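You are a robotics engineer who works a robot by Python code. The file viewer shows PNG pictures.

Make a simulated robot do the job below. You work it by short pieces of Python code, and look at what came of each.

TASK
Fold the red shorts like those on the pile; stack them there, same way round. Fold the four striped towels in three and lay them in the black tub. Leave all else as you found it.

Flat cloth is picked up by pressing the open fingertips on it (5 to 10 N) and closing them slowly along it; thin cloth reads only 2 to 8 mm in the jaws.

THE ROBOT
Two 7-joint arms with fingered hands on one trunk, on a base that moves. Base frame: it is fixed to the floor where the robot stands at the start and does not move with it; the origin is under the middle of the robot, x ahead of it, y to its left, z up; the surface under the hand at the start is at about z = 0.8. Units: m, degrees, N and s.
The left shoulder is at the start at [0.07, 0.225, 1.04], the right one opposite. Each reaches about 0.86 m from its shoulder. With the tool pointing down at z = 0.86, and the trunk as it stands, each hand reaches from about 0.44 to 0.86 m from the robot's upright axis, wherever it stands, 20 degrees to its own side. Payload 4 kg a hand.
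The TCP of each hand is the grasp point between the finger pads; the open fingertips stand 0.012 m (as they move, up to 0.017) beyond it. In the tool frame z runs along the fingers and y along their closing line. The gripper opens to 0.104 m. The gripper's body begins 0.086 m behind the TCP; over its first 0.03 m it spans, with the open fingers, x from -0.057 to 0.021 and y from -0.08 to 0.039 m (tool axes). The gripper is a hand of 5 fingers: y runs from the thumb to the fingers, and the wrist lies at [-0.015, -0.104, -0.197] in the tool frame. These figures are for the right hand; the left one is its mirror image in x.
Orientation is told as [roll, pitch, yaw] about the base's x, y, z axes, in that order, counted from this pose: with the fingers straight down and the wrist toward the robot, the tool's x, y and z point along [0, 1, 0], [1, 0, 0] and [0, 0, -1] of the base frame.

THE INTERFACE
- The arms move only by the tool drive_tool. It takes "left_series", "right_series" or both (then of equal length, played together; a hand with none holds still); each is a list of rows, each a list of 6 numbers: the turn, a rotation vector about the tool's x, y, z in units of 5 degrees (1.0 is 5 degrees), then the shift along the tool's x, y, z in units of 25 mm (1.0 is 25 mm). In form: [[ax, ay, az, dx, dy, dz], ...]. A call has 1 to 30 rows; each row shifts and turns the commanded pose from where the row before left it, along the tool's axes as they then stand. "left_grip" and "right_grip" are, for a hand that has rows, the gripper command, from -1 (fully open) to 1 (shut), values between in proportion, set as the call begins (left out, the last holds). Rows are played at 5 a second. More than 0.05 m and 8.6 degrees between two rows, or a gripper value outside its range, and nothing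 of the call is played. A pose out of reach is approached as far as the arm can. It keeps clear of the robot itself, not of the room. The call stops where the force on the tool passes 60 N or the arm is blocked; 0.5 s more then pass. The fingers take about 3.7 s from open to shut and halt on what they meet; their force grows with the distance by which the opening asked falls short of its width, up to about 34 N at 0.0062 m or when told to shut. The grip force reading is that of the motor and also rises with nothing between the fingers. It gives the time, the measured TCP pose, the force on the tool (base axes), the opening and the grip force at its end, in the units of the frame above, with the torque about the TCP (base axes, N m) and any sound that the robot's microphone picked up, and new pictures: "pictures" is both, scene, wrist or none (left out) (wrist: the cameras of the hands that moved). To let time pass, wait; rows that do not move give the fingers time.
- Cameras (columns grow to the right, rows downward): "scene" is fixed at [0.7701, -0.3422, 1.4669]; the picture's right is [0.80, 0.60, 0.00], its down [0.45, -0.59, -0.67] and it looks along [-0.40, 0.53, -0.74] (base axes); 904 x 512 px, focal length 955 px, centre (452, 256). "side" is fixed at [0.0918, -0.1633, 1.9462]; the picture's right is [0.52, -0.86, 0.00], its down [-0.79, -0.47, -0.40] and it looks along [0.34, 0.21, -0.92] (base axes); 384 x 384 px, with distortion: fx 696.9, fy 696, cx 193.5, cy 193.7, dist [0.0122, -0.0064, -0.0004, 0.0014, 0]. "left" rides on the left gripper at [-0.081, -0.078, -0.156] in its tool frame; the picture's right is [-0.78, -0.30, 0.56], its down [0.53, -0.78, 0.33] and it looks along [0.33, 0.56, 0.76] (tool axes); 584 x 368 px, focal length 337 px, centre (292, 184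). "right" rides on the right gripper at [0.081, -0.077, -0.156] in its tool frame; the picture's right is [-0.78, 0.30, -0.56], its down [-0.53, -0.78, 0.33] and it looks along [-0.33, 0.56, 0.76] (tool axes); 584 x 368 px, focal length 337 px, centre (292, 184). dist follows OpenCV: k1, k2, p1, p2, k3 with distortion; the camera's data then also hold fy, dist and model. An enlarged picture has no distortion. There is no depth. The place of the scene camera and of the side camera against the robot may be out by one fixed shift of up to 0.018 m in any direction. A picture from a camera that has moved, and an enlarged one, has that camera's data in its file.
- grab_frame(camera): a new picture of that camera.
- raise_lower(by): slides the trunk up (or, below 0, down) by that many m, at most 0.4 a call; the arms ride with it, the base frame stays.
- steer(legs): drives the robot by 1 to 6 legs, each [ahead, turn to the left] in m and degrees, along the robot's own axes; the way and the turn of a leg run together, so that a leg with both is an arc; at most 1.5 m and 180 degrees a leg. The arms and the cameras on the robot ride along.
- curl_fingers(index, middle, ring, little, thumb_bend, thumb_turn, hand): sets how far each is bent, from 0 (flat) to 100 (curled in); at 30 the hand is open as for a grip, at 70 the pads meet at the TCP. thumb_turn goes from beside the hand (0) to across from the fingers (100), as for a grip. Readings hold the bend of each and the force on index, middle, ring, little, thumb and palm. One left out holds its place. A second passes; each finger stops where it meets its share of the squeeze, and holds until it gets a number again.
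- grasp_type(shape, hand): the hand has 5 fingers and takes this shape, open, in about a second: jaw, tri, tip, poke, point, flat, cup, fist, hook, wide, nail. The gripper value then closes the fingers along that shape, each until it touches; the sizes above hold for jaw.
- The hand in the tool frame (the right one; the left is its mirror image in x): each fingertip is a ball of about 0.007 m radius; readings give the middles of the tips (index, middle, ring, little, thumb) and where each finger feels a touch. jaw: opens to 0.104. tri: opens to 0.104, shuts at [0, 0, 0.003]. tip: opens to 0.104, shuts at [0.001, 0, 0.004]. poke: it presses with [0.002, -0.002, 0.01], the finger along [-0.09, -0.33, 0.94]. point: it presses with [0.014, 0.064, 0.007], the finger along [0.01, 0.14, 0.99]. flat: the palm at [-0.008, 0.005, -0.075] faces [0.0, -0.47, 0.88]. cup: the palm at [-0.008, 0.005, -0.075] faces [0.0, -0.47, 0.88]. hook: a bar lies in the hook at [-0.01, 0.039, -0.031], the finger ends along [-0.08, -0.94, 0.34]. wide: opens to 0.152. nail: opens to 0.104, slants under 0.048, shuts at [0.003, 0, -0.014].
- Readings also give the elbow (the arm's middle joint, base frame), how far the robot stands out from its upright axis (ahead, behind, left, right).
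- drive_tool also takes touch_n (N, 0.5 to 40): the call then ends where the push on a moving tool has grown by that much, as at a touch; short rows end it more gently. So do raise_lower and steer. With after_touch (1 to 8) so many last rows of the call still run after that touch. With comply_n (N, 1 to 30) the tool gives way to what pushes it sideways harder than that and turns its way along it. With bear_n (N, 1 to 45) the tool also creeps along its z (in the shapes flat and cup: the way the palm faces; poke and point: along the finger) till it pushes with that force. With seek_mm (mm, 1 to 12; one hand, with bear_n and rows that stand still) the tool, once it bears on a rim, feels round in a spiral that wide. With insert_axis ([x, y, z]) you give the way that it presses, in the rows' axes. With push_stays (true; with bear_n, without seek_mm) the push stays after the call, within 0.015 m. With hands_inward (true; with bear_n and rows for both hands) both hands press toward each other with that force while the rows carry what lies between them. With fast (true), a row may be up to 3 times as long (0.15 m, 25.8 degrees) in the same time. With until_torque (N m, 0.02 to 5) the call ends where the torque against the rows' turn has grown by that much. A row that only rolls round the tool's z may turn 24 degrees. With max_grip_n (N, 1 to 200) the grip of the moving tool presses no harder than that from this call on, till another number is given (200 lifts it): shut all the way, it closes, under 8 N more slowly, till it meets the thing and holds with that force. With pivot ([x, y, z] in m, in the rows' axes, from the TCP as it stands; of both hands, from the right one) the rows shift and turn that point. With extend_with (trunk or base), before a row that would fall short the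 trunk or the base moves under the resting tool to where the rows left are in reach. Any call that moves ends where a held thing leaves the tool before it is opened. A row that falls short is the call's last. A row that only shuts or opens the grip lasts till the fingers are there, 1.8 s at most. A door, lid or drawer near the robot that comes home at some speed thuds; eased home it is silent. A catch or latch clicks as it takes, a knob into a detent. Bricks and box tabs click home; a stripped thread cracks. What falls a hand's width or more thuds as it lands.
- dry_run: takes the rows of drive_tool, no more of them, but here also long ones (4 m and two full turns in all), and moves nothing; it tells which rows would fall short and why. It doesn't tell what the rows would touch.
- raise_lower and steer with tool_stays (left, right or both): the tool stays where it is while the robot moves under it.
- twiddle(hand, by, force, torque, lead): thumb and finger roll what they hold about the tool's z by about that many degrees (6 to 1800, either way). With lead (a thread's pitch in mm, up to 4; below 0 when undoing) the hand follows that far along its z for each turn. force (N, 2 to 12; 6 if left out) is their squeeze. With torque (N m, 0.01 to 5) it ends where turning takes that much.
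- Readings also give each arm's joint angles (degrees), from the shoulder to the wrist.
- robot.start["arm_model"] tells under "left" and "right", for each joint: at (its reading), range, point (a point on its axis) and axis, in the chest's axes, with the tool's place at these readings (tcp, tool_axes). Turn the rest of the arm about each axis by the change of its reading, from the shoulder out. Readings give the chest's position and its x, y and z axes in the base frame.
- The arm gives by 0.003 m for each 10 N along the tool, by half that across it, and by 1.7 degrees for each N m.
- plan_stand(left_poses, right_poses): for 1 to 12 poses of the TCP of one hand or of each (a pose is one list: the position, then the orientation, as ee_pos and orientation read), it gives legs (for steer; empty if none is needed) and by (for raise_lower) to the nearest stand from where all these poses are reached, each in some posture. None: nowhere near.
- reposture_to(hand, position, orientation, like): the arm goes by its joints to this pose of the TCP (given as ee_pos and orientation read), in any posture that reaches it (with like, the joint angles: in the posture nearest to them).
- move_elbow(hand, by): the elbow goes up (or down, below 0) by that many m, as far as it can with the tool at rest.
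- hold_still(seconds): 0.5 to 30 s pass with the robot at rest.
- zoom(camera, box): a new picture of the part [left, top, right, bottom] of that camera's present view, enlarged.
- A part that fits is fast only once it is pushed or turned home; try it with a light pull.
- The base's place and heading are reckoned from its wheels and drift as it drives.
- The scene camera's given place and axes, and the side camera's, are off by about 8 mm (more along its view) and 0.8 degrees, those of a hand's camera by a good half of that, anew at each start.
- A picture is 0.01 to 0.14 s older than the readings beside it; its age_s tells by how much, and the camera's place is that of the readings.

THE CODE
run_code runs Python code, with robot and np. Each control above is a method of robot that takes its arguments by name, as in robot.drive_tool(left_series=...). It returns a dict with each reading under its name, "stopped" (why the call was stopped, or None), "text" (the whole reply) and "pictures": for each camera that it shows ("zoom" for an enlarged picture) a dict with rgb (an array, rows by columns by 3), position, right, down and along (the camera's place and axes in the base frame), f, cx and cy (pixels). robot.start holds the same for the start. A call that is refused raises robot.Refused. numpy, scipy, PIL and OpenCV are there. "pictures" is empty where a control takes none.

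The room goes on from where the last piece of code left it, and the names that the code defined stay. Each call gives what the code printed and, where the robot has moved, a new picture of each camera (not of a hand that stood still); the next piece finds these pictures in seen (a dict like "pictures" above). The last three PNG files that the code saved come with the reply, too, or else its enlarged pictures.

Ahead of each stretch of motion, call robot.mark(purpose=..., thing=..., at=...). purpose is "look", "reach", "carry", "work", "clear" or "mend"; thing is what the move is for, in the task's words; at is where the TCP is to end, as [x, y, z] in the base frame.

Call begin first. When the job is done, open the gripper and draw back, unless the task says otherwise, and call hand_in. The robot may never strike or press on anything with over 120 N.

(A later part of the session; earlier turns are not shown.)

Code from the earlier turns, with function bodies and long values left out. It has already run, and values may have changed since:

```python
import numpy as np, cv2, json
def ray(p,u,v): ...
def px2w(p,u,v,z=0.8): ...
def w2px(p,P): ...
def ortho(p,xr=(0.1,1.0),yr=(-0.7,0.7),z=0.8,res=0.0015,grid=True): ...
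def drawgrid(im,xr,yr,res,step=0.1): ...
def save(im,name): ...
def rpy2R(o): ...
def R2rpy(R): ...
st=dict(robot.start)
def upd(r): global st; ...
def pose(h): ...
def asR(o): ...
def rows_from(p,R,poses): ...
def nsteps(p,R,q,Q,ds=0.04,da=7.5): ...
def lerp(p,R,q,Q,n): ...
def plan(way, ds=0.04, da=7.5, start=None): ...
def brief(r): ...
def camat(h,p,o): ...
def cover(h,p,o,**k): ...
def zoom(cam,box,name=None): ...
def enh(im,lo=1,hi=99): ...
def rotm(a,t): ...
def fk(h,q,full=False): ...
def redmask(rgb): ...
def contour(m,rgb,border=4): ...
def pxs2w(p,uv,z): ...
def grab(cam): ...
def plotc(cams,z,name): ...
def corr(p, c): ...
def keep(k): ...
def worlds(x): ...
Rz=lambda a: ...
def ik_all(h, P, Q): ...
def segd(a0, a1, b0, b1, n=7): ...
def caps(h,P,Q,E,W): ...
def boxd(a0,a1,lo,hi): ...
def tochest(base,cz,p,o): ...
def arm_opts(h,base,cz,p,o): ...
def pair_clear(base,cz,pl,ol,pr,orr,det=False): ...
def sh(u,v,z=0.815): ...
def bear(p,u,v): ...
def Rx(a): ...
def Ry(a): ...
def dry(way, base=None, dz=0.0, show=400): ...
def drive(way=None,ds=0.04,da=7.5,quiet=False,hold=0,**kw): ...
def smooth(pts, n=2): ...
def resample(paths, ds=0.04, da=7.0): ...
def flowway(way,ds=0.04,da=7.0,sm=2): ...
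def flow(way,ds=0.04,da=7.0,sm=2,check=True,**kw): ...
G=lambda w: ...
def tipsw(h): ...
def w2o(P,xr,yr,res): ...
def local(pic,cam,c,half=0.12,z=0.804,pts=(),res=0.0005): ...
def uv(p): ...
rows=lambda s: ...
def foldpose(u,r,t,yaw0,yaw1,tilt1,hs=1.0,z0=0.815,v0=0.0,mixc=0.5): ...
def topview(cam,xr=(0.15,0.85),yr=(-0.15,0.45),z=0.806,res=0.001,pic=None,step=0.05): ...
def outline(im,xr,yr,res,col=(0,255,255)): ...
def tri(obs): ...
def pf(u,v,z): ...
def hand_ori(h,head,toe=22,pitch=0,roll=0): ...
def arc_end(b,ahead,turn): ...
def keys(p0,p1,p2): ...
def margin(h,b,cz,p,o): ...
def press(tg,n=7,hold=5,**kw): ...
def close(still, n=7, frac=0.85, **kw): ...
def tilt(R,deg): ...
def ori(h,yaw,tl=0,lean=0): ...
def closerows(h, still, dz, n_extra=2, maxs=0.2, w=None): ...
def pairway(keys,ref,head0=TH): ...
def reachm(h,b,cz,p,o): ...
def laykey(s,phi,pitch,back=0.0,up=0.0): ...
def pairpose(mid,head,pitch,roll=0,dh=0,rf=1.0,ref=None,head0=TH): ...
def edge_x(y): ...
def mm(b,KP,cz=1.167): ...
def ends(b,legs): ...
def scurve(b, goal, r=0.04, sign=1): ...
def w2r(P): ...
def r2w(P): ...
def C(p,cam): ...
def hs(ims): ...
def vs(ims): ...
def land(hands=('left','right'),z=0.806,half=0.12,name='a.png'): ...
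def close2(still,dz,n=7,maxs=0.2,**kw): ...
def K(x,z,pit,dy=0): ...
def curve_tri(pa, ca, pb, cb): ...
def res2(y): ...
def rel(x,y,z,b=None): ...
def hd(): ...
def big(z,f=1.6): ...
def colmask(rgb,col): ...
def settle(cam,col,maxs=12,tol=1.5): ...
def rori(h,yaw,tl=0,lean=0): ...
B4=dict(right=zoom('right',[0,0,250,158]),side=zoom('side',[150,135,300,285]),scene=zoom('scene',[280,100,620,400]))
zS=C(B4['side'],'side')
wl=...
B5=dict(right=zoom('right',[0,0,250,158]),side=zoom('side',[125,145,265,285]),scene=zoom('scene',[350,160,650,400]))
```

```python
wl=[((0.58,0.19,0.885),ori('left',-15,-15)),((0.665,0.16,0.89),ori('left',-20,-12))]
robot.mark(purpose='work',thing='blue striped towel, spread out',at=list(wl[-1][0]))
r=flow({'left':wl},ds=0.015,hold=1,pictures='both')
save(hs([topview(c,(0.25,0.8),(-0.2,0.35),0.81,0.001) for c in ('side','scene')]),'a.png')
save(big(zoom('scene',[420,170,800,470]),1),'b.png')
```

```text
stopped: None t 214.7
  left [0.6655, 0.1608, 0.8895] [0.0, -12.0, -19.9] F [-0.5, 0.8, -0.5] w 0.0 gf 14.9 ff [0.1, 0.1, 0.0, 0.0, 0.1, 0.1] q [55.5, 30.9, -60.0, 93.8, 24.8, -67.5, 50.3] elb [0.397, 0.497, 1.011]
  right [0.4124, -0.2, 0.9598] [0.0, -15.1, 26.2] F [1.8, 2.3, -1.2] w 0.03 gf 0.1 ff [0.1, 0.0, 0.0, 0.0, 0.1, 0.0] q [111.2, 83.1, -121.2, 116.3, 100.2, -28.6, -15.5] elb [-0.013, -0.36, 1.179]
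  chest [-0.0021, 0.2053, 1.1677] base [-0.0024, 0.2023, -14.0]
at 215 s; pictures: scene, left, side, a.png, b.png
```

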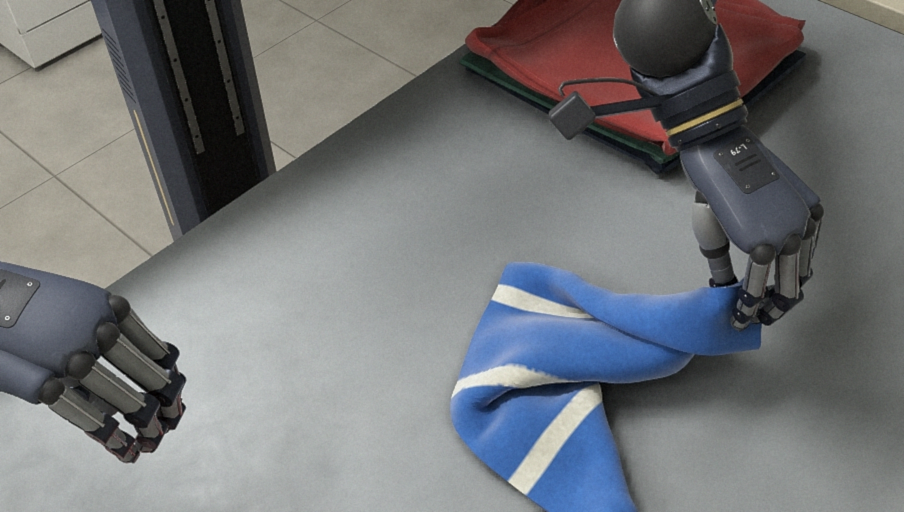

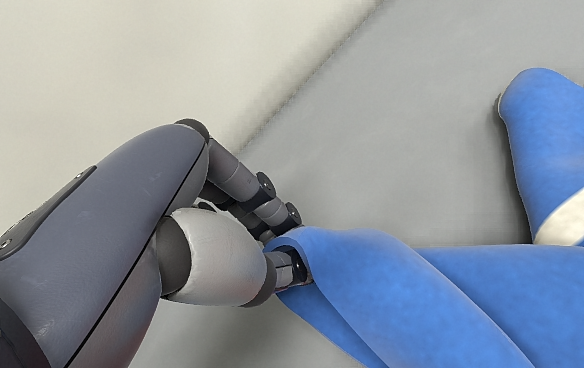

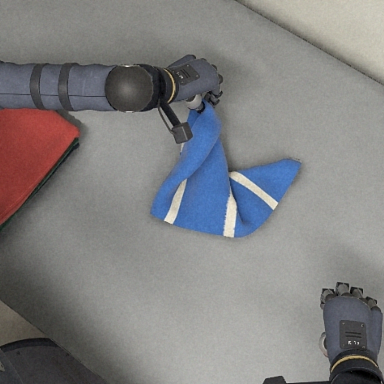

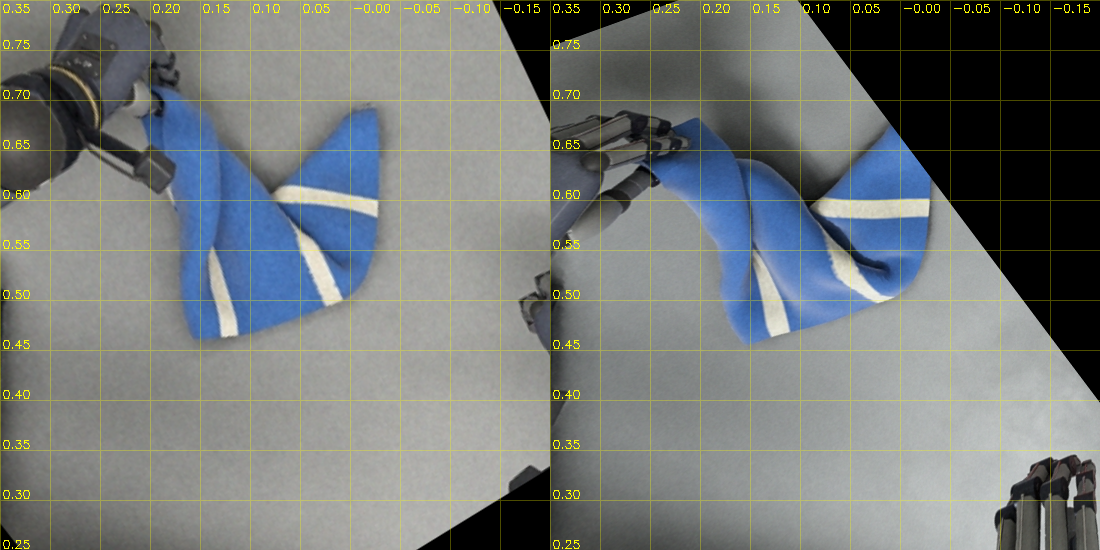

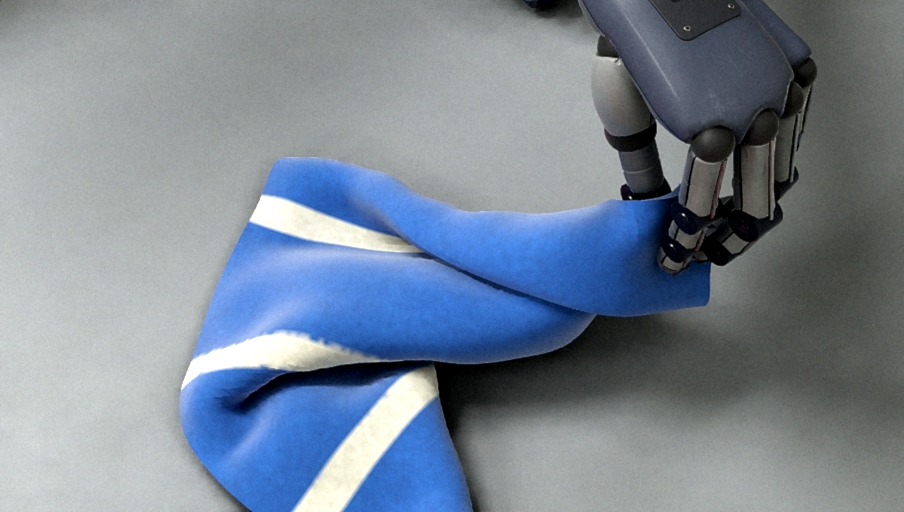

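```python
b=st['robot x, y, heading']
wl=[((0.66,0.19,0.89),ori('left',-32,-15)),((0.645,0.225,0.89),ori('left',-45,-20))]
wr=[((0.42,-0.02,0.93),ori('right',15,-15)),((0.435,0.105,0.875),ori('right',0,-15))]
print([round(float(pair_clear(b,1.167,*l,*r)),3) for l,r in zip(wl,wr)], pair_clear(b,1.167,*wl[-1],(0.48,0.14,0.815),ori('right',0,-10)))
robot.mark(purpose='reach',thing='blue striped towel, second corner',at=[0.48,0.14,0.815])
r=flow({'left':wl,'right':wr},ds=0.03,right_grip=G(0.05),pictures='both')
save(hs([topview(c,(0.35,0.75),(-0.05,0.35),0.81,0.0008) for c in ('side','right')]),'a.png')
save(big(zoom('right',[100,80,400,270]),1.8),'b.png')
```

```text
[0.13, 0.101] 0.07848600972586076
stopped: None t 218.4
  left [0.6446, 0.2247, 0.8906] [-0.1, -20.0, -45.0] F [-1.2, 1.8, -0.2] w 0.0 gf 15.1 ff [0.0, 0.0, 0.0, 0.0, 0.0, 0.0] q [51.6, 51.2, -60.9, 100.5, 50.3, -36.5, 20.2] elb [0.353, 0.602, 1.039]
  right [0.436, 0.1047, 0.8742] [0.0, -14.7, 0.0] F [-0.3, 0.3, -1.4] w 0.0481 gf 0.1 ff [0.0, 0.0, 0.0, 0.1, 0.0, 0.1] q [76.9, 24.1, -104.9, 126.3, 16.2, -85.7, 97.8] elb [0.274, -0.216, 1.093]
  chest [-0.0018, 0.2053, 1.1679] base [-0.0024, 0.2023, -14.0]
at 218 s; pictures: scene, right, left, side, a.png, b.png
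```

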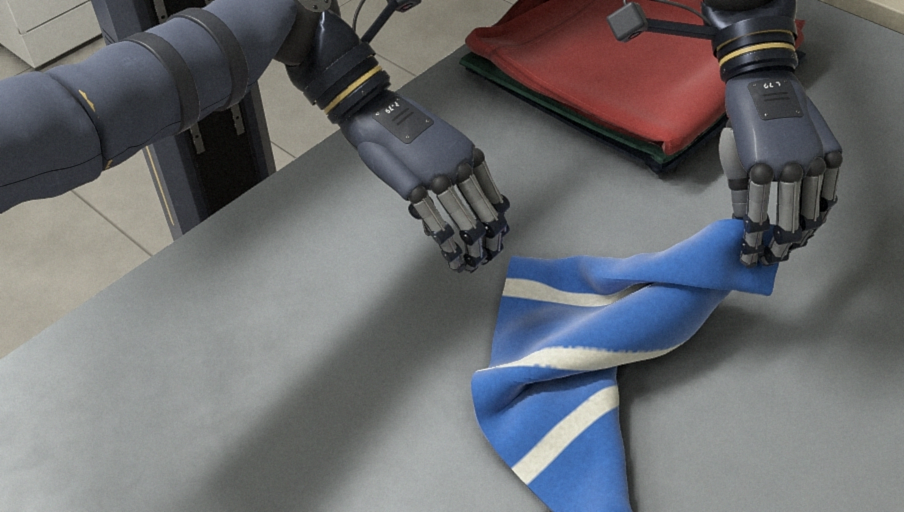

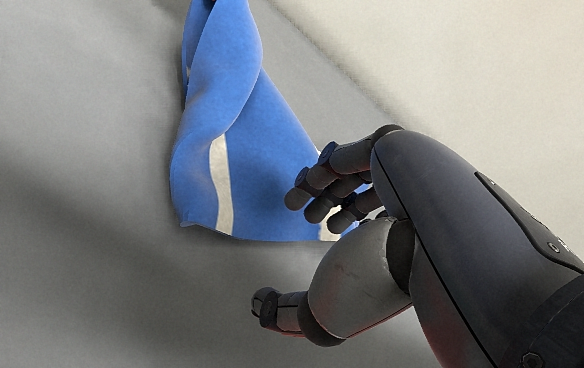

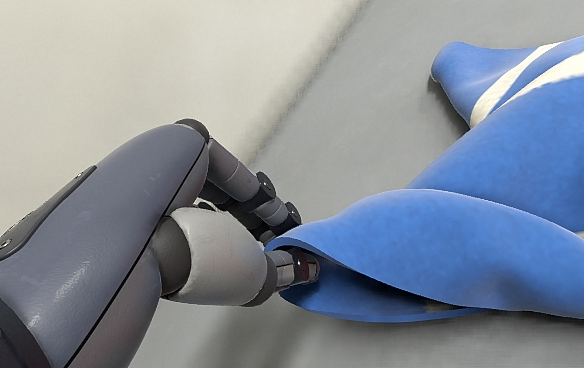

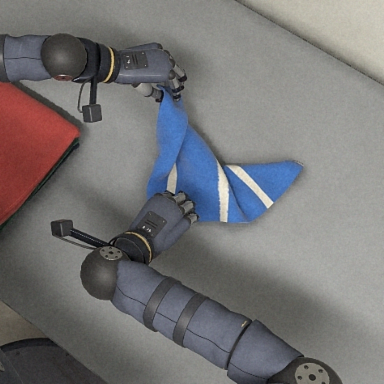

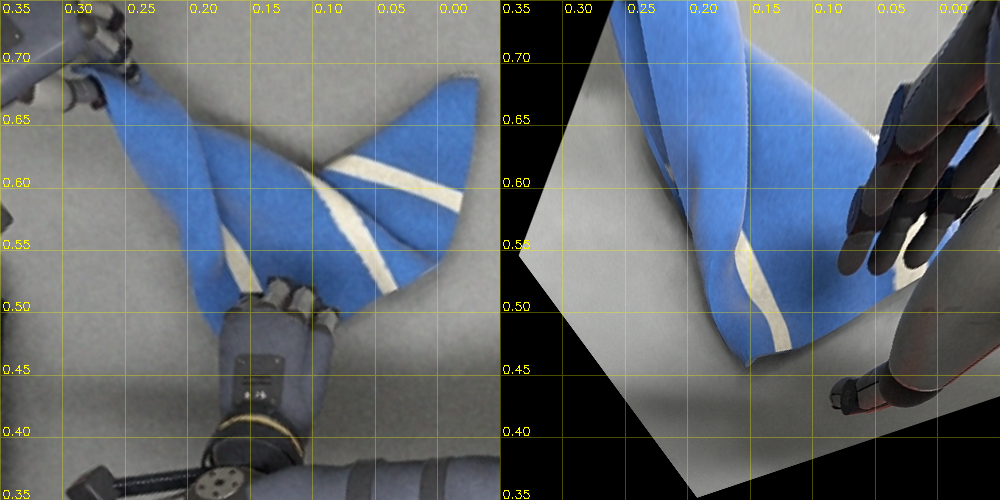

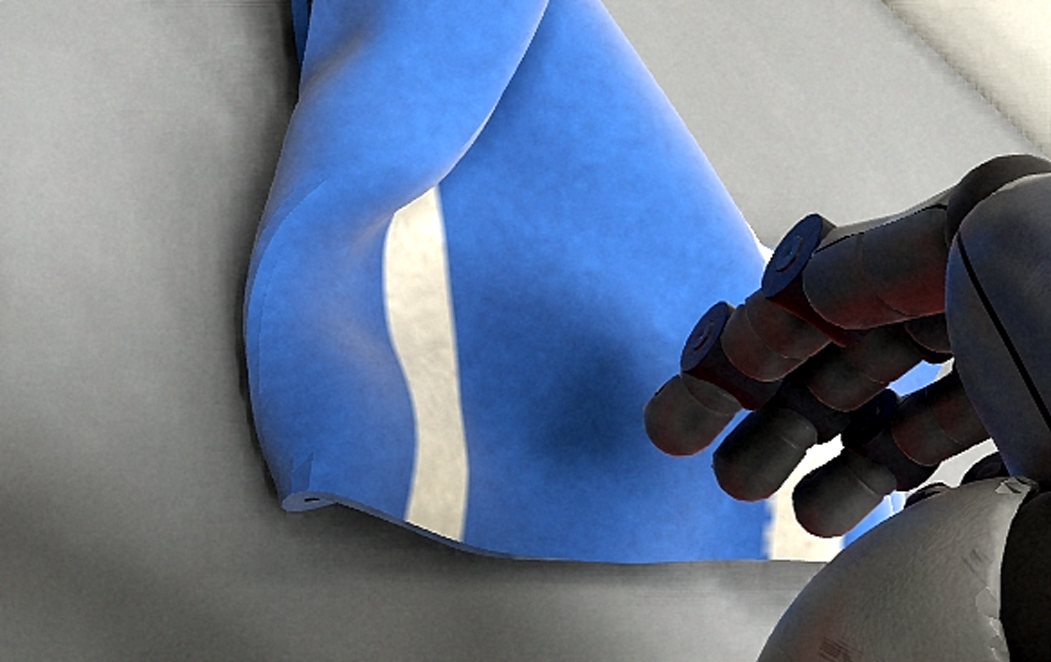

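```python
Og=ori('right',2,-8,0); Pg=np.array([0.475,0.144,0.82])
robot.mark(purpose='reach',thing='blue striped towel, second corner',at=[0.495,0.144,0.815])
r=flow({'right':[(Pg+[-0.005,-0.005,0.03],Og),(Pg+[0,0,0.006],Og)]},ds=0.02,quiet=True)
r=press({'right':(Pg,Og)},n=7); print(tipsw('right'))
r=close2({'right':'fingers'},0.008,n=7,maxs=0.3,pictures='wrist',max_grip_n=15); print(tipsw('right'))
save(hs([big(zoom('right',[150,130,400,330]),1),big(zoom('scene',[430,190,700,400]),0.72)]),'b.png')
```

```text
stopped: None t 221.0
  left [0.6442, 0.2248, 0.8906] [-0.1, -20.0, -45.0] F [-0.5, 1.8, -0.3] w 0.0 gf 14.9 ff [0.1, 0.0, 0.1, 0.1, 0.0, 0.1] q [52.2, 51.5, -61.8, 100.5, 50.2, -36.1, 20.7] elb [0.354, 0.603, 1.041]
  right [0.4756, 0.1446, 0.8159] [0.0, -8.0, 2.3] F [-1.4, 2.8, 6.4] w 0.0496 gf 0.0 ff [0.1, 0.1, 0.0, 0.1, 4.7, 0.0] q [73.6, 15.6, -105.0, 108.6, 21.9, -75.0, 93.0] elb [0.293, -0.173, 1.072]
  chest [-0.0023, 0.2054, 1.1679] base [-0.0024, 0.2023, -14.0]
[[0.507 0.151 0.816]
 [0.509 0.135 0.816]
 [0.508 0.119 0.82 ]
 [0.51  0.103 0.832]
 [0.443 0.144 0.808]]
stopped: None t 223.8
  left [0.6439, 0.2248, 0.891] [-0.1, -20.0, -45.0] F [-0.9, 1.3, -0.4] w 0.0 gf 14.7 ff [0.1, 0.0, 0.0, 0.0, 0.0, 0.0] q [52.3, 51.5, -61.8, 100.5, 50.2, -36.1, 20.7] elb [0.354, 0.603, 1.041]
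  right [0.4979, 0.145, 0.8164] [0.1, -18.5, 2.2] F [0.5, 0.3, 4.6] w 0.0 gf 15.2 ff [0.1, 0.1, 0.0, 0.0, 2.1, 0.0] q [70.6, 15.6, -107.0, 107.5, 7.2, -75.1, 97.6] elb [0.288, -0.172, 1.055]
  chest [-0.0027, 0.2053, 1.168] base [-0.0024, 0.2023, -14.0]
[[0.505 0.151 0.813]
 [0.502 0.134 0.811]
 [0.498 0.117 0.816]
 [0.497 0.102 0.828]
 [0.488 0.145 0.809]]
at 224 s; pictures: scene, right, side, b.png
```

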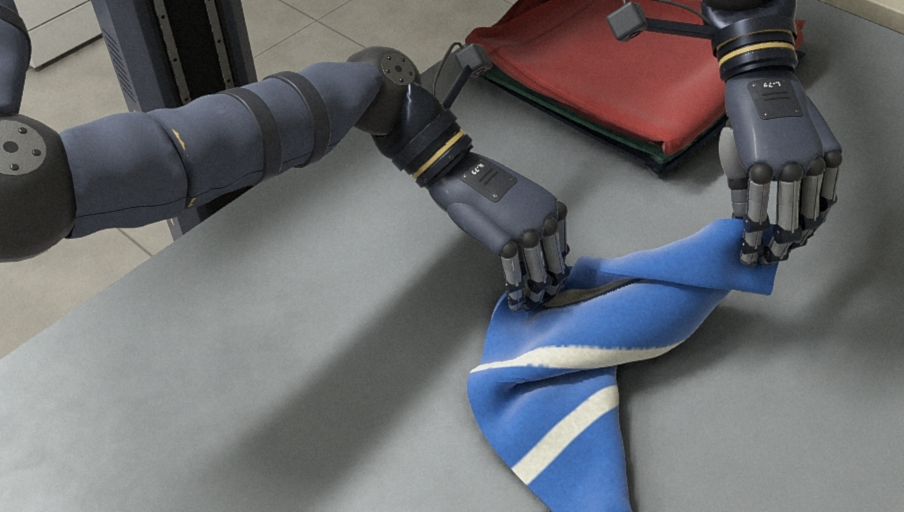

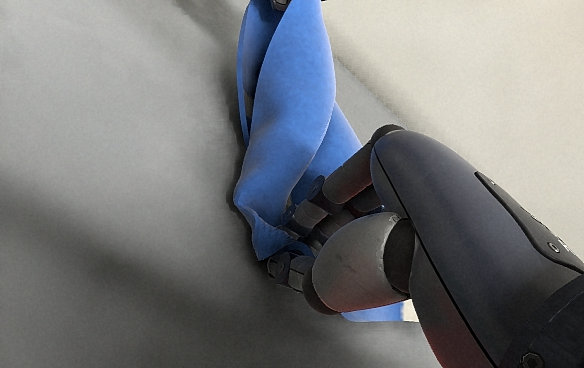

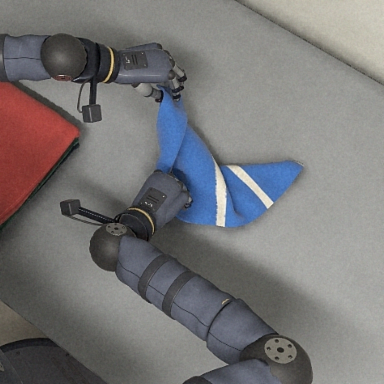

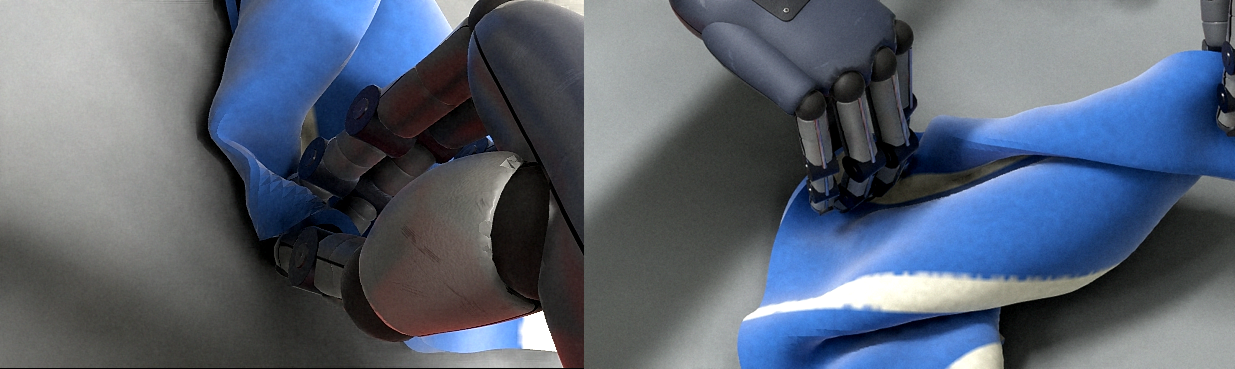

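```python
def pairkeys(keys):
    # keys: (mid, heading, half spacing, dz left-right, left ori, right ori)
    L=[];R_=[]
    for m,h,sp,dz,ol,orr in keys:
        v=Rz(h)@np.array([0,sp,0])+[0,0,dz/2]; L.append((np.array(m)+v,ol)); R_.append((np.array(m)-v,orr))
    return {'left':L,'right':R_}
H=hd()
keys=[((0.572,0.175,0.93),-58,0.082,0.06,ori('left',-45,-25),ori('right',5,-22)),
      ((0.59,0.11,1.08),-36,0.083,0.045,ori('left',-38,-38),ori('right',18,-30)),
      (rel(0.63,0.0,1.25),H,0.084,0.04,rori('left',-14,-48),rori('right',42,-35))]
w=pairkeys(keys); print([round(float(pair_clear(b,1.167,*l,*r)),3) for l,r in zip(w['left'],w['right'])])
robot.mark(purpose='work',thing='blue striped towel, spread out',at=w['left'][-1][0].tolist())
r=flow(w,ds=0.028,hold=2,pictures='both')
```

```text
[0.085, 0.103, 0.113]
stopped: None t 228.2
  left [0.6295, 0.1302, 1.2692] [0.1, -48.0, -28.1] F [0.2, 1.9, -1.7] w 0.0 gf 14.8 ff [0.1, 0.0, 0.0, 0.1, 0.0, 0.0] q [80.7, 31.3, -48.1, 111.2, 26.0, -73.7, 48.6] elb [0.438, 0.491, 1.134]
  right [0.5907, -0.0314, 1.2256] [0.2, -34.9, 27.8] F [0.4, 1.5, -1.4] w 0.0 gf 15.2 ff [0.0, 0.1, 0.0, 0.0, 0.0, 0.1] q [117.8, 46.9, -99.9, 97.2, 93.3, -27.4, 17.6] elb [0.163, -0.303, 1.277]
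  chest [-0.0016, 0.2054, 1.1677] base [-0.0024, 0.2023, -14.0]
at 228 s; pictures: scene, right, left, side
```

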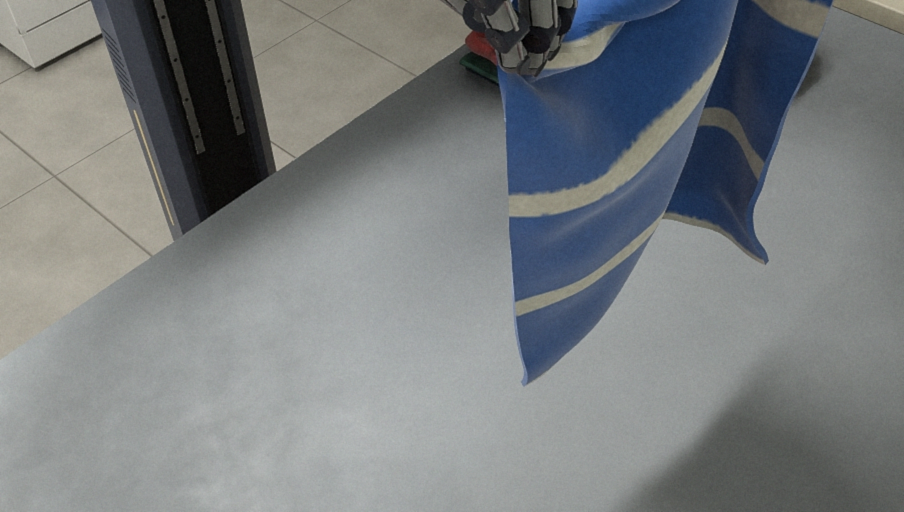

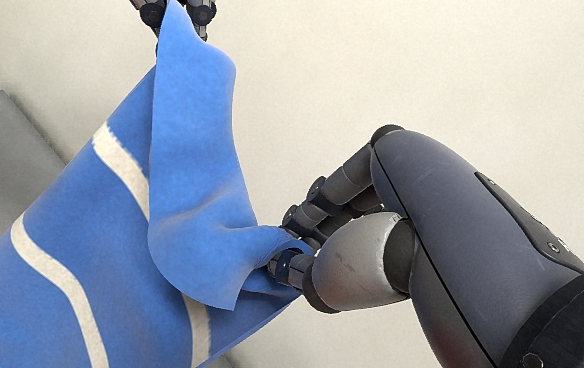

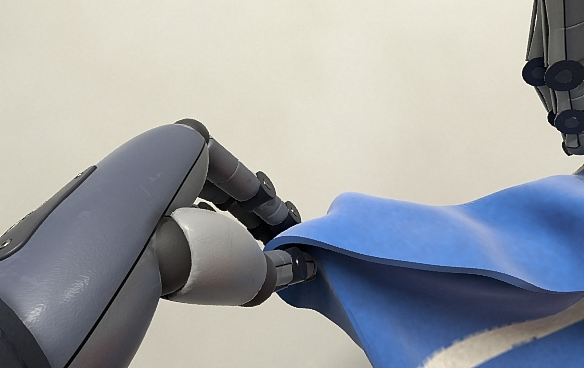

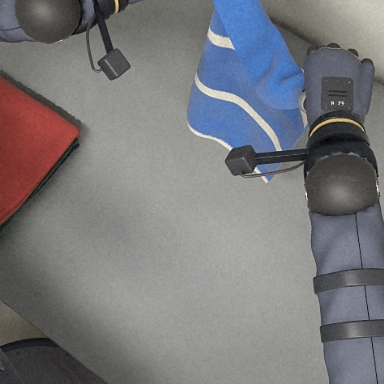

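```python
keys=[(rel(0.52,0.0,1.25),H,0.092,0.04,rori('left',-20,-35),rori('right',42,-28)),(rel(0.43,0.0,1.24),H,0.097,0.04,rori('left',-25,-25),rori('right',42,-20))]
w=pairkeys(keys); print([round(float(pair_clear(b,1.167,*l,*r)),3) for l,r in zip(w['left'],w['right'])])
robot.mark(purpose='work',thing='blue striped towel, spread out',at=w['left'][-1][0].tolist())
r=flow(w,ds=0.02,hold=5,pictures='both'); print(r['left_mean force'],r['right_mean force'])
```

```text
[0.128, 0.133]
stopped: None t 231.7
  left [0.4384, 0.1918, 1.2593] [0.4, -25.1, -39.0] F [1.4, 0.1, 0.0] w 0.0 gf 15.0 ff [0.1, 0.0, 0.0, 0.0, 0.0, 0.0] q [94.1, 38.1, -39.0, 130.0, 70.0, -100.8, 55.1] elb [0.425, 0.53, 1.203]
  right [0.3916, 0.0037, 1.2203] [0.1, -19.8, 27.8] F [0.7, 4.6, -0.9] w 0.0 gf 14.9 ff [0.0, 0.1, 0.1, 0.0, 0.0, 0.0] q [136.7, 59.6, -98.6, 127.4, 98.2, -51.4, 36.1] elb [0.069, -0.328, 1.3]
  chest [-0.0017, 0.205, 1.1683] base [-0.0024, 0.2023, -14.0]
[1.27, 0.43, -0.04] [0.57, 2.85, -0.81]
at 232 s; pictures: scene, right, left, side
```

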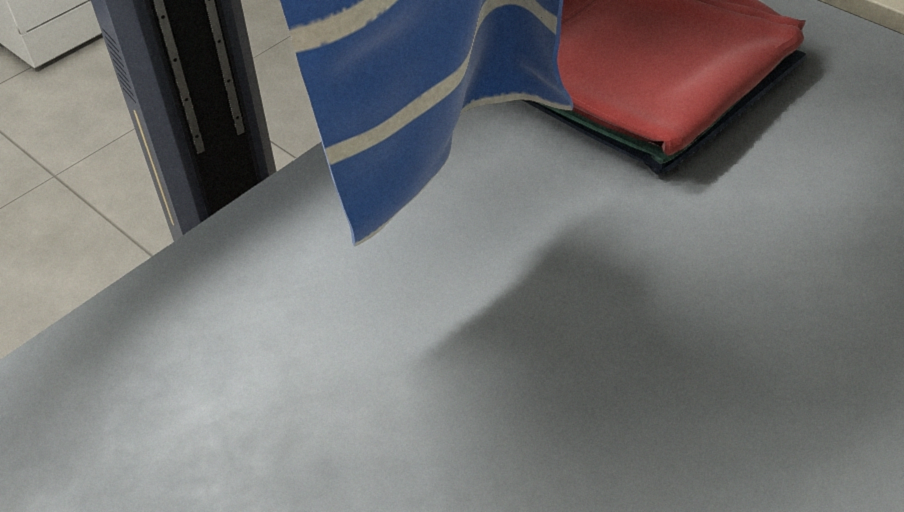

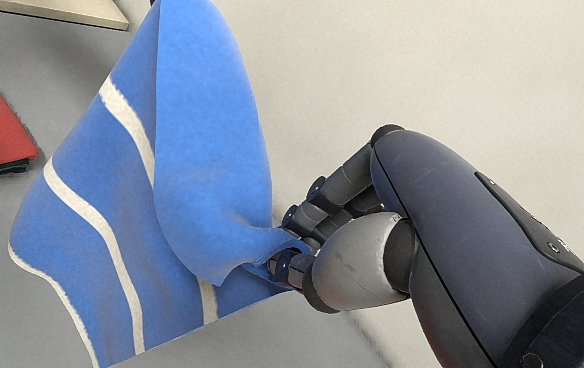

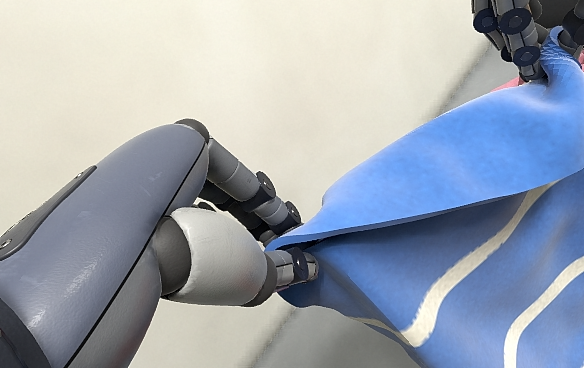

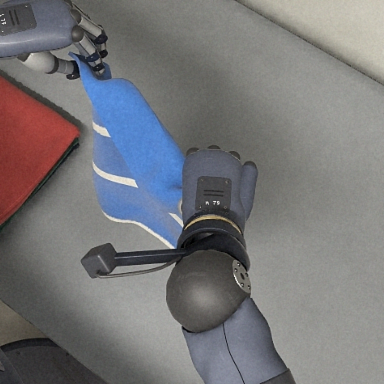

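```python
import inspect
a=grab('scene');b=grab('side');l=grab('left');r_=grab('right')
save(a['rgb'],'a.png'); save(hs([l['rgb'],r_['rgb']]),'b.png'); save(cv2.resize(b['rgb'],None,fx=2,fy=2),'c.png')
for h in ('left','right'): print(h,pose(h)[0], st[h+'_orientation'])
print(st['robot x, y, heading'], st['chest position'])
```

```text
left [0.438 0.192 1.259] [0.4, -25.1, -39.0]
right [0.392 0.004 1.22 ] [0.1, -19.8, 27.8]
[-0.0024, 0.2023, -14.0] [-0.0017, 0.205, 1.1683]
at 234 s; pictures: a.png, b.png, c.png
```

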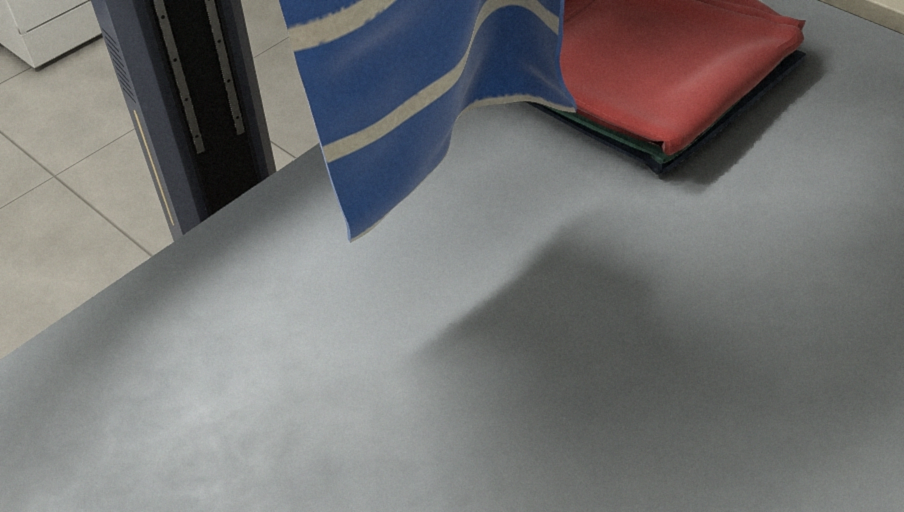

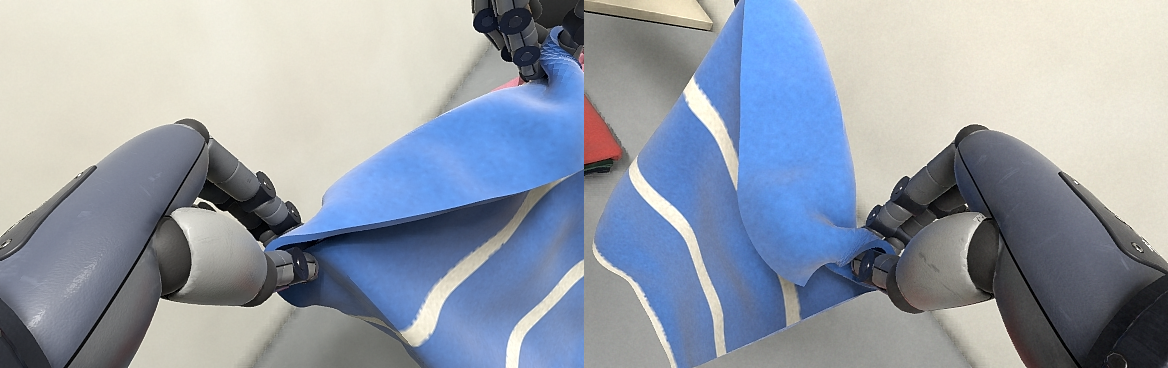

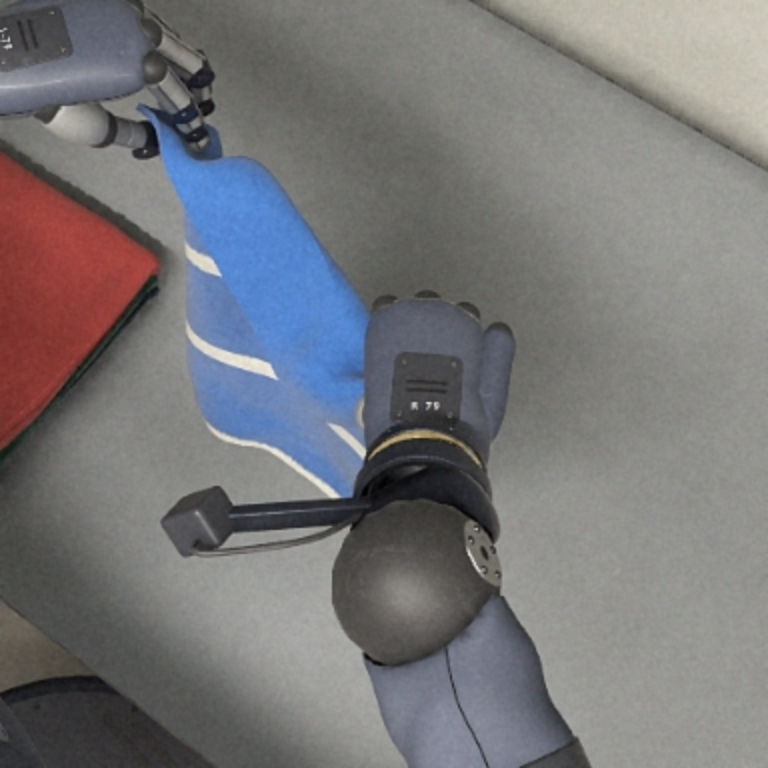

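```python
b0=st['robot x, y, heading']; cz=st['chest position'][2]
for h,y,yaw in (('left',0.06,-25),('right',-0.135,42),('left',0.06,-12),('right',-0.14,12)):
    for tl in (-30,-15,-8,0,4):
        row=[]
        for c in (cz,1.06,1.25):
            xs=[x for x in np.arange(0.3,0.95,0.02) if margin(h,b0,c,rel(x,y,0.82),rori(h,yaw,tl))>0.005]
            row.append((round(min(xs),2),round(max(xs),2)) if xs else None)
        print(h,yaw,tl,row)
sc,sd=C(a,'scene'),C(b,'side')
print(tri([(sc,576,110),(C(r_,'right'),10,247)]))
print(curve_tri(sd,[(103,212),(110,219),(120,223),(135,224),(150,234),(165,247)],sc,[(576,110),(555,106),(530,97),(500,100),(470,106),(457,120),(450,150),(425,180),(390,212),(351,240)]))
```

```text
left -25 -30 [(np.float64(0.3), np.float64(0.82)), (np.float64(0.44), np.float64(0.86)), (np.float64(0.3), np.float64(0.78))]
left -25 -15 [(np.float64(0.34), np.float64(0.8)), (np.float64(0.42), np.float64(0.82)), (np.float64(0.3), np.float64(0.76))]
left -25 -8 [(np.float64(0.34), np.float64(0.78)), (np.float64(0.4), np.float64(0.8)), (np.float64(0.3), np.float64(0.76))]
left -25 0 [(np.float64(0.32), np.float64(0.76)), (np.float64(0.38), np.float64(0.78)), (np.float64(0.3), np.float64(0.74))]
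left -25 4 [(np.float64(0.32), np.float64(0.76)), (np.float64(0.36), np.float64(0.76)), (np.float64(0.3), np.float64(0.72))]
right 42 -30 [(np.float64(0.3), np.float64(0.78)), (np.float64(0.42), np.float64(0.82)), (np.float64(0.3), np.float64(0.74))]
right 42 -15 [(np.float64(0.34), np.float64(0.78)), (np.float64(0.42), np.float64(0.8)), (np.float64(0.3), np.float64(0.74))]
right 42 -8 [(np.float64(0.34), np.float64(0.76)), (np.float64(0.4), np.float64(0.78)), (np.float64(0.3), np.float64(0.74))]
right 42 0 [(np.float64(0.34), np.float64(0.76)), (np.float64(0.38), np.float64(0.76)), (np.float64(0.3), np.float64(0.72))]
right 42 4 [(np.float64(0.34), np.float64(0.74)), (np.float64(0.38), np.float64(0.76)), (np.float64(0.3), np.float64(0.72))]
left -12 -30 [(np.float64(0.34), np.float64(0.84)), (np.float64(0.44), np.float64(0.86)), (np.float64(0.3), np.float64(0.8))]
left -12 -15 [(np.float64(0.34), np.float64(0.8)), (np.float64(0.42), np.float64(0.84)), (np.float64(0.3), np.float64(0.78))]
left -12 -8 [(np.float64(0.34), np.float64(0.8)), (np.float64(0.4), np.float64(0.82)), (np.float64(0.3), np.float64(0.76))]
left -12 0 [(np.float64(0.32), np.float64(0.76)), (np.float64(0.38), np.float64(0.78)), (np.float64(0.3), np.float64(0.74))]
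left -12 4 [(np.float64(0.32), np.float64(0.76)), (np.float64(0.36), np.float64(0.78)), (np.float64(0.3), np.float64(0.74))]
right 12 -30 [(np.float64(0.34), np.float64(0.84)), (np.float64(0.48), np.float64(0.88)), (np.float64(0.3), np.float64(0.8))]
right 12 -15 [(np.float64(0.38), np.float64(0.82)), (np.float64(0.46), np.float64(0.84)), (np.float64(0.3), np.float64(0.78))]
right 12 -8 [(np.float64(0.38), np.float64(0.8)), (np.float64(0.44), np.float64(0.82)), (np.float64(0.3), np.float64(0.78))]
right 12 0 [(np.float64(0.36), np.float64(0.78)), (np.float64(0.42), np.float64(0.8)), (np.float64(0.3), np.float64(0.76))]
right 12 4 [(np.float64(0.36), np.float64(0.76)), (np.float64(0.4), np.float64(0.78)), (np.float64(0.3), np.float64(0.74))]
(array([0.429, 0.234, 0.896]), [46.8, 35.7])
[(array([0.385, 0.188, 0.935]), [0.1, 0.1]), (array([0.383, 0.174, 0.927]), [0.1, 0.0]), (array([0.389, 0.16 , 0.917]), [0.1, 0.2]), (array([0.398, 0.136, 0.922]), [0.2, 0.3]), (array([0.398, 0.109, 0.916]), [0.2, 0.4]), (array([0.394, 0.077, 0.909]), [0.2, 0.3])]
at 234 s; pictures: none, as the robot has not moved
```

```python
robot.mark(purpose='work',thing='blue striped towel',at=[0.68,0.0,0.84])
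r=upd(robot.steer(legs=[[-0.31,0]])); brief(r)
H=hd()
keys=[(rel(0.43,-0.02,1.07),H,0.097,0.04,rori('left',-25,-25),rori('right',42,-20)),
      (rel(0.56,-0.04,1.00),H-5,0.097,0.03,rori('left',-27,-25),rori('right',38,-20)),
      (rel(0.73,-0.04,0.86),H-11,0.098,0.004,rori('left',-30,-20),rori('right',34,-15))]
way=pairkeys(keys)
print(dry(flowway(way)))
for h in way: print(h,[np.round(p,3) for p,_ in way[h]])
save(hs([grab('left')['rgb'],grab('right')['rgb']]),'a.png')
```

```text
stopped: None t 237.0
  left [0.1319, 0.2703, 1.2599] [0.4, -25.2, -38.8] F [-1.4, -0.8, -1.9] w 0.0 gf 15.0 ff [0.0, 0.0, 0.0, 0.1, 0.1, 0.1] q [94.1, 38.1, -39.0, 130.0, 70.0, -100.8, 55.1] elb [0.119, 0.608, 1.203]
  right [0.085, 0.0818, 1.221] [0.1, -19.9, 28.0] F [1.3, 0.4, 0.3] w 0.0 gf 14.7 ff [0.1, 0.0, 0.0, 0.0, 0.0, 0.1] q [136.7, 59.7, -98.5, 127.5, 98.3, -51.4, 36.0] elb [-0.235, -0.251, 1.3]
  chest [-0.3082, 0.2824, 1.1683] base [-0.3069, 0.2802, -13.8]
every row is in reach
left [array([0.129, 0.252, 1.09 ]), array([0.259, 0.2  , 1.015]), array([0.434, 0.156, 0.862])]
right [array([0.083, 0.064, 1.05 ]), array([0.196, 0.016, 0.985]), array([ 0.351, -0.022,  0.858])]
at 237 s; pictures: scene, right, left, side, a.png
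```

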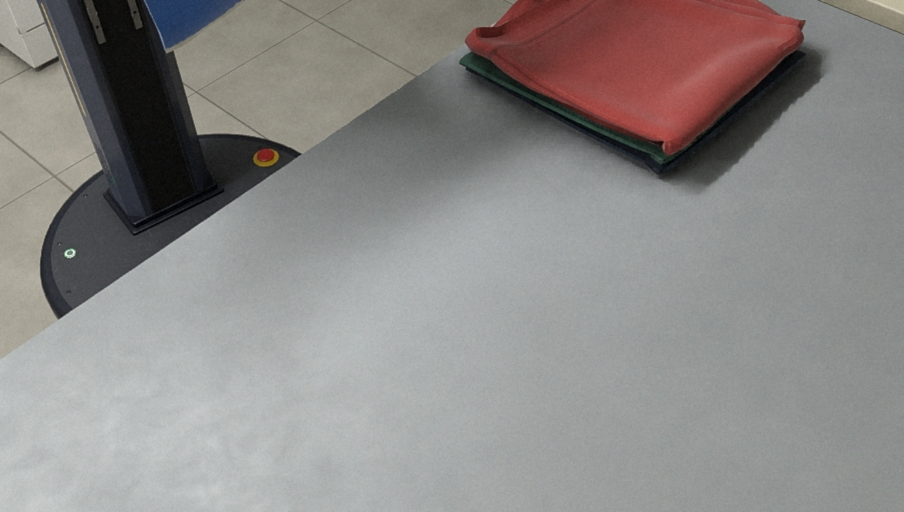

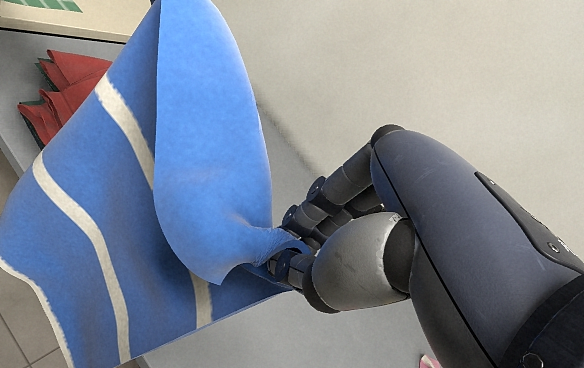

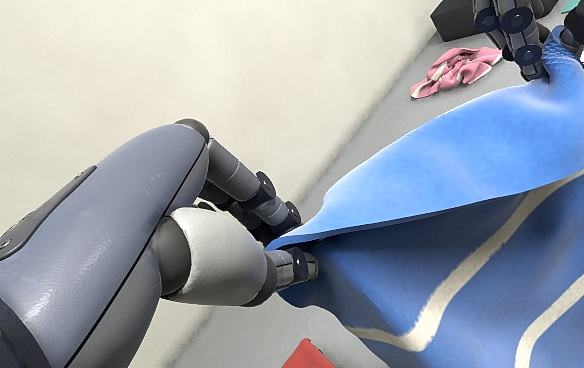

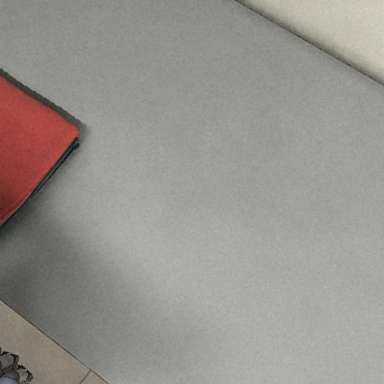

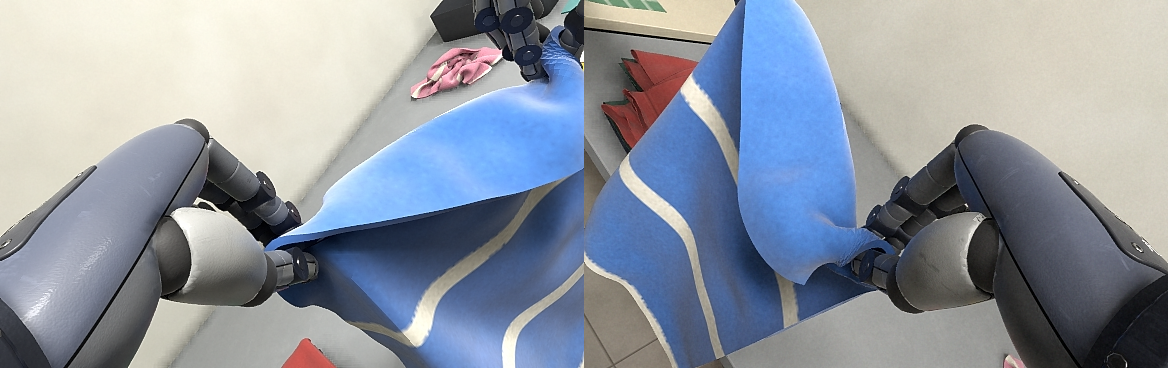

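```python
keys=[(rel(0.43,-0.05,1.06),H,0.097,0.04,rori('left',-25,-25),rori('right',42,-20)),
      (rel(0.56,-0.05,0.99),H-5,0.097,0.03,rori('left',-27,-25),rori('right',38,-20)),
      (rel(0.73,-0.05,0.87),H-11,0.098,0.004,rori('left',-30,-20),rori('right',34,-15))]
r=flow(pairkeys(keys),ds=0.03,hold=2)
```

```text
stopped: None t 245.3
  left [0.4322, 0.1467, 0.8712] [0.0, -20.1, -43.7] F [-1.3, -1.3, -1.1] w 0.0 gf 15.0 ff [0.1, 0.0, 0.0, 0.1, 0.1, 0.0] q [66.2, 20.3, -72.8, 61.9, 51.6, -30.8, 17.9] elb [0.121, 0.508, 1.047]
  right [0.3493, -0.0314, 0.8678] [0.0, -15.1, 20.3] F [-0.6, 0.8, 0.5] w 0.0 gf 14.9 ff [0.0, 0.0, 0.1, 0.0, 0.0, 0.1] q [92.1, 32.8, -120.5, 71.5, 97.4, -10.9, 5.1] elb [-0.054, -0.182, 1.169]
  chest [-0.3069, 0.282, 1.1684] base [-0.307, 0.2802, -13.8]
at 245 s; pictures: scene, right, left, side
```

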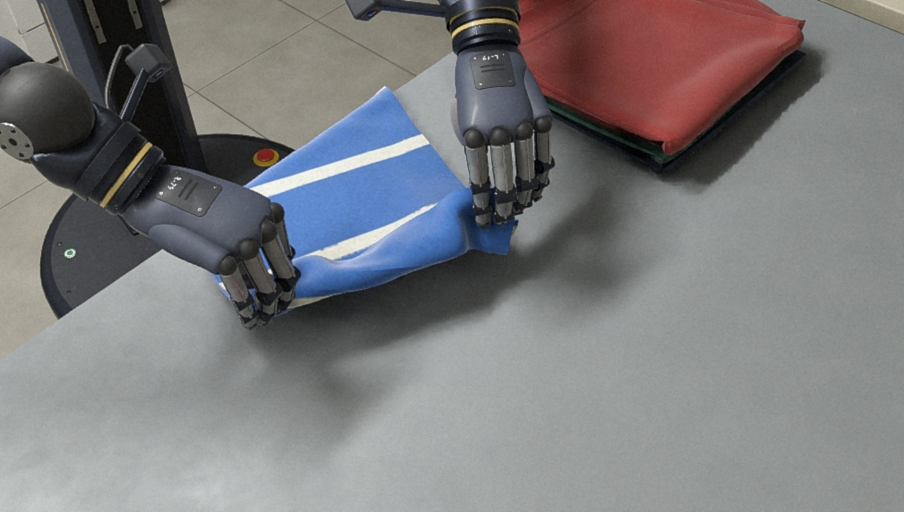

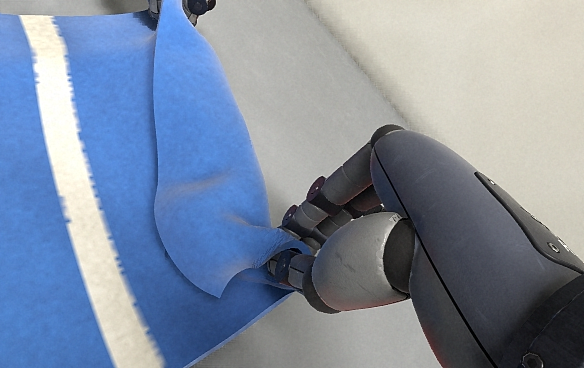

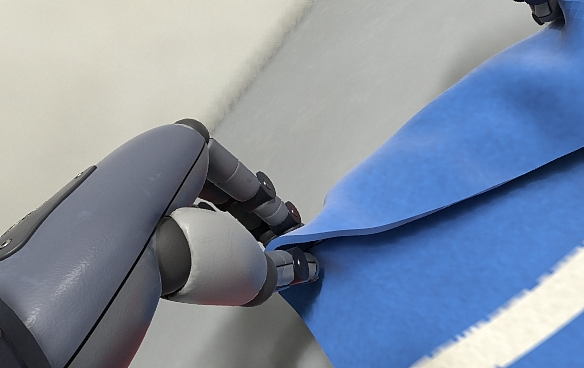

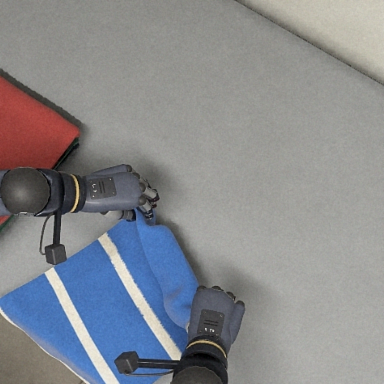

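```python
r=upd(robot.steer(legs=[[0.26,0]])); brief(r)
save(hs([topview('side',(0.15,0.85),(-0.25,0.35)),topview('scene',(0.15,0.85),(-0.25,0.35))]),'a.png')
```

```text
stopped: None t 248.4
  left [0.6878, 0.0875, 0.872] [0.0, -20.1, -43.6] F [-0.9, 0.5, 0.1] w 0.0 gf 15.2 ff [0.0, 0.1, 0.0, 0.0, 0.1, 0.1] q [66.3, 20.2, -72.8, 61.8, 51.6, -30.8, 17.9] elb [0.377, 0.448, 1.047]
  right [0.6049, -0.0909, 0.8685] [0.0, -15.1, 20.4] F [0.5, 0.8, 0.4] w 0.0 gf 15.2 ff [0.1, 0.0, 0.0, 0.0, 0.0, 0.0] q [92.0, 33.0, -120.3, 71.5, 97.6, -11.0, 4.8] elb [0.202, -0.242, 1.168]
  chest [-0.0518, 0.222, 1.1684] base [-0.0547, 0.2213, -13.7]
at 248 s; pictures: scene, right, left, side, a.png
```

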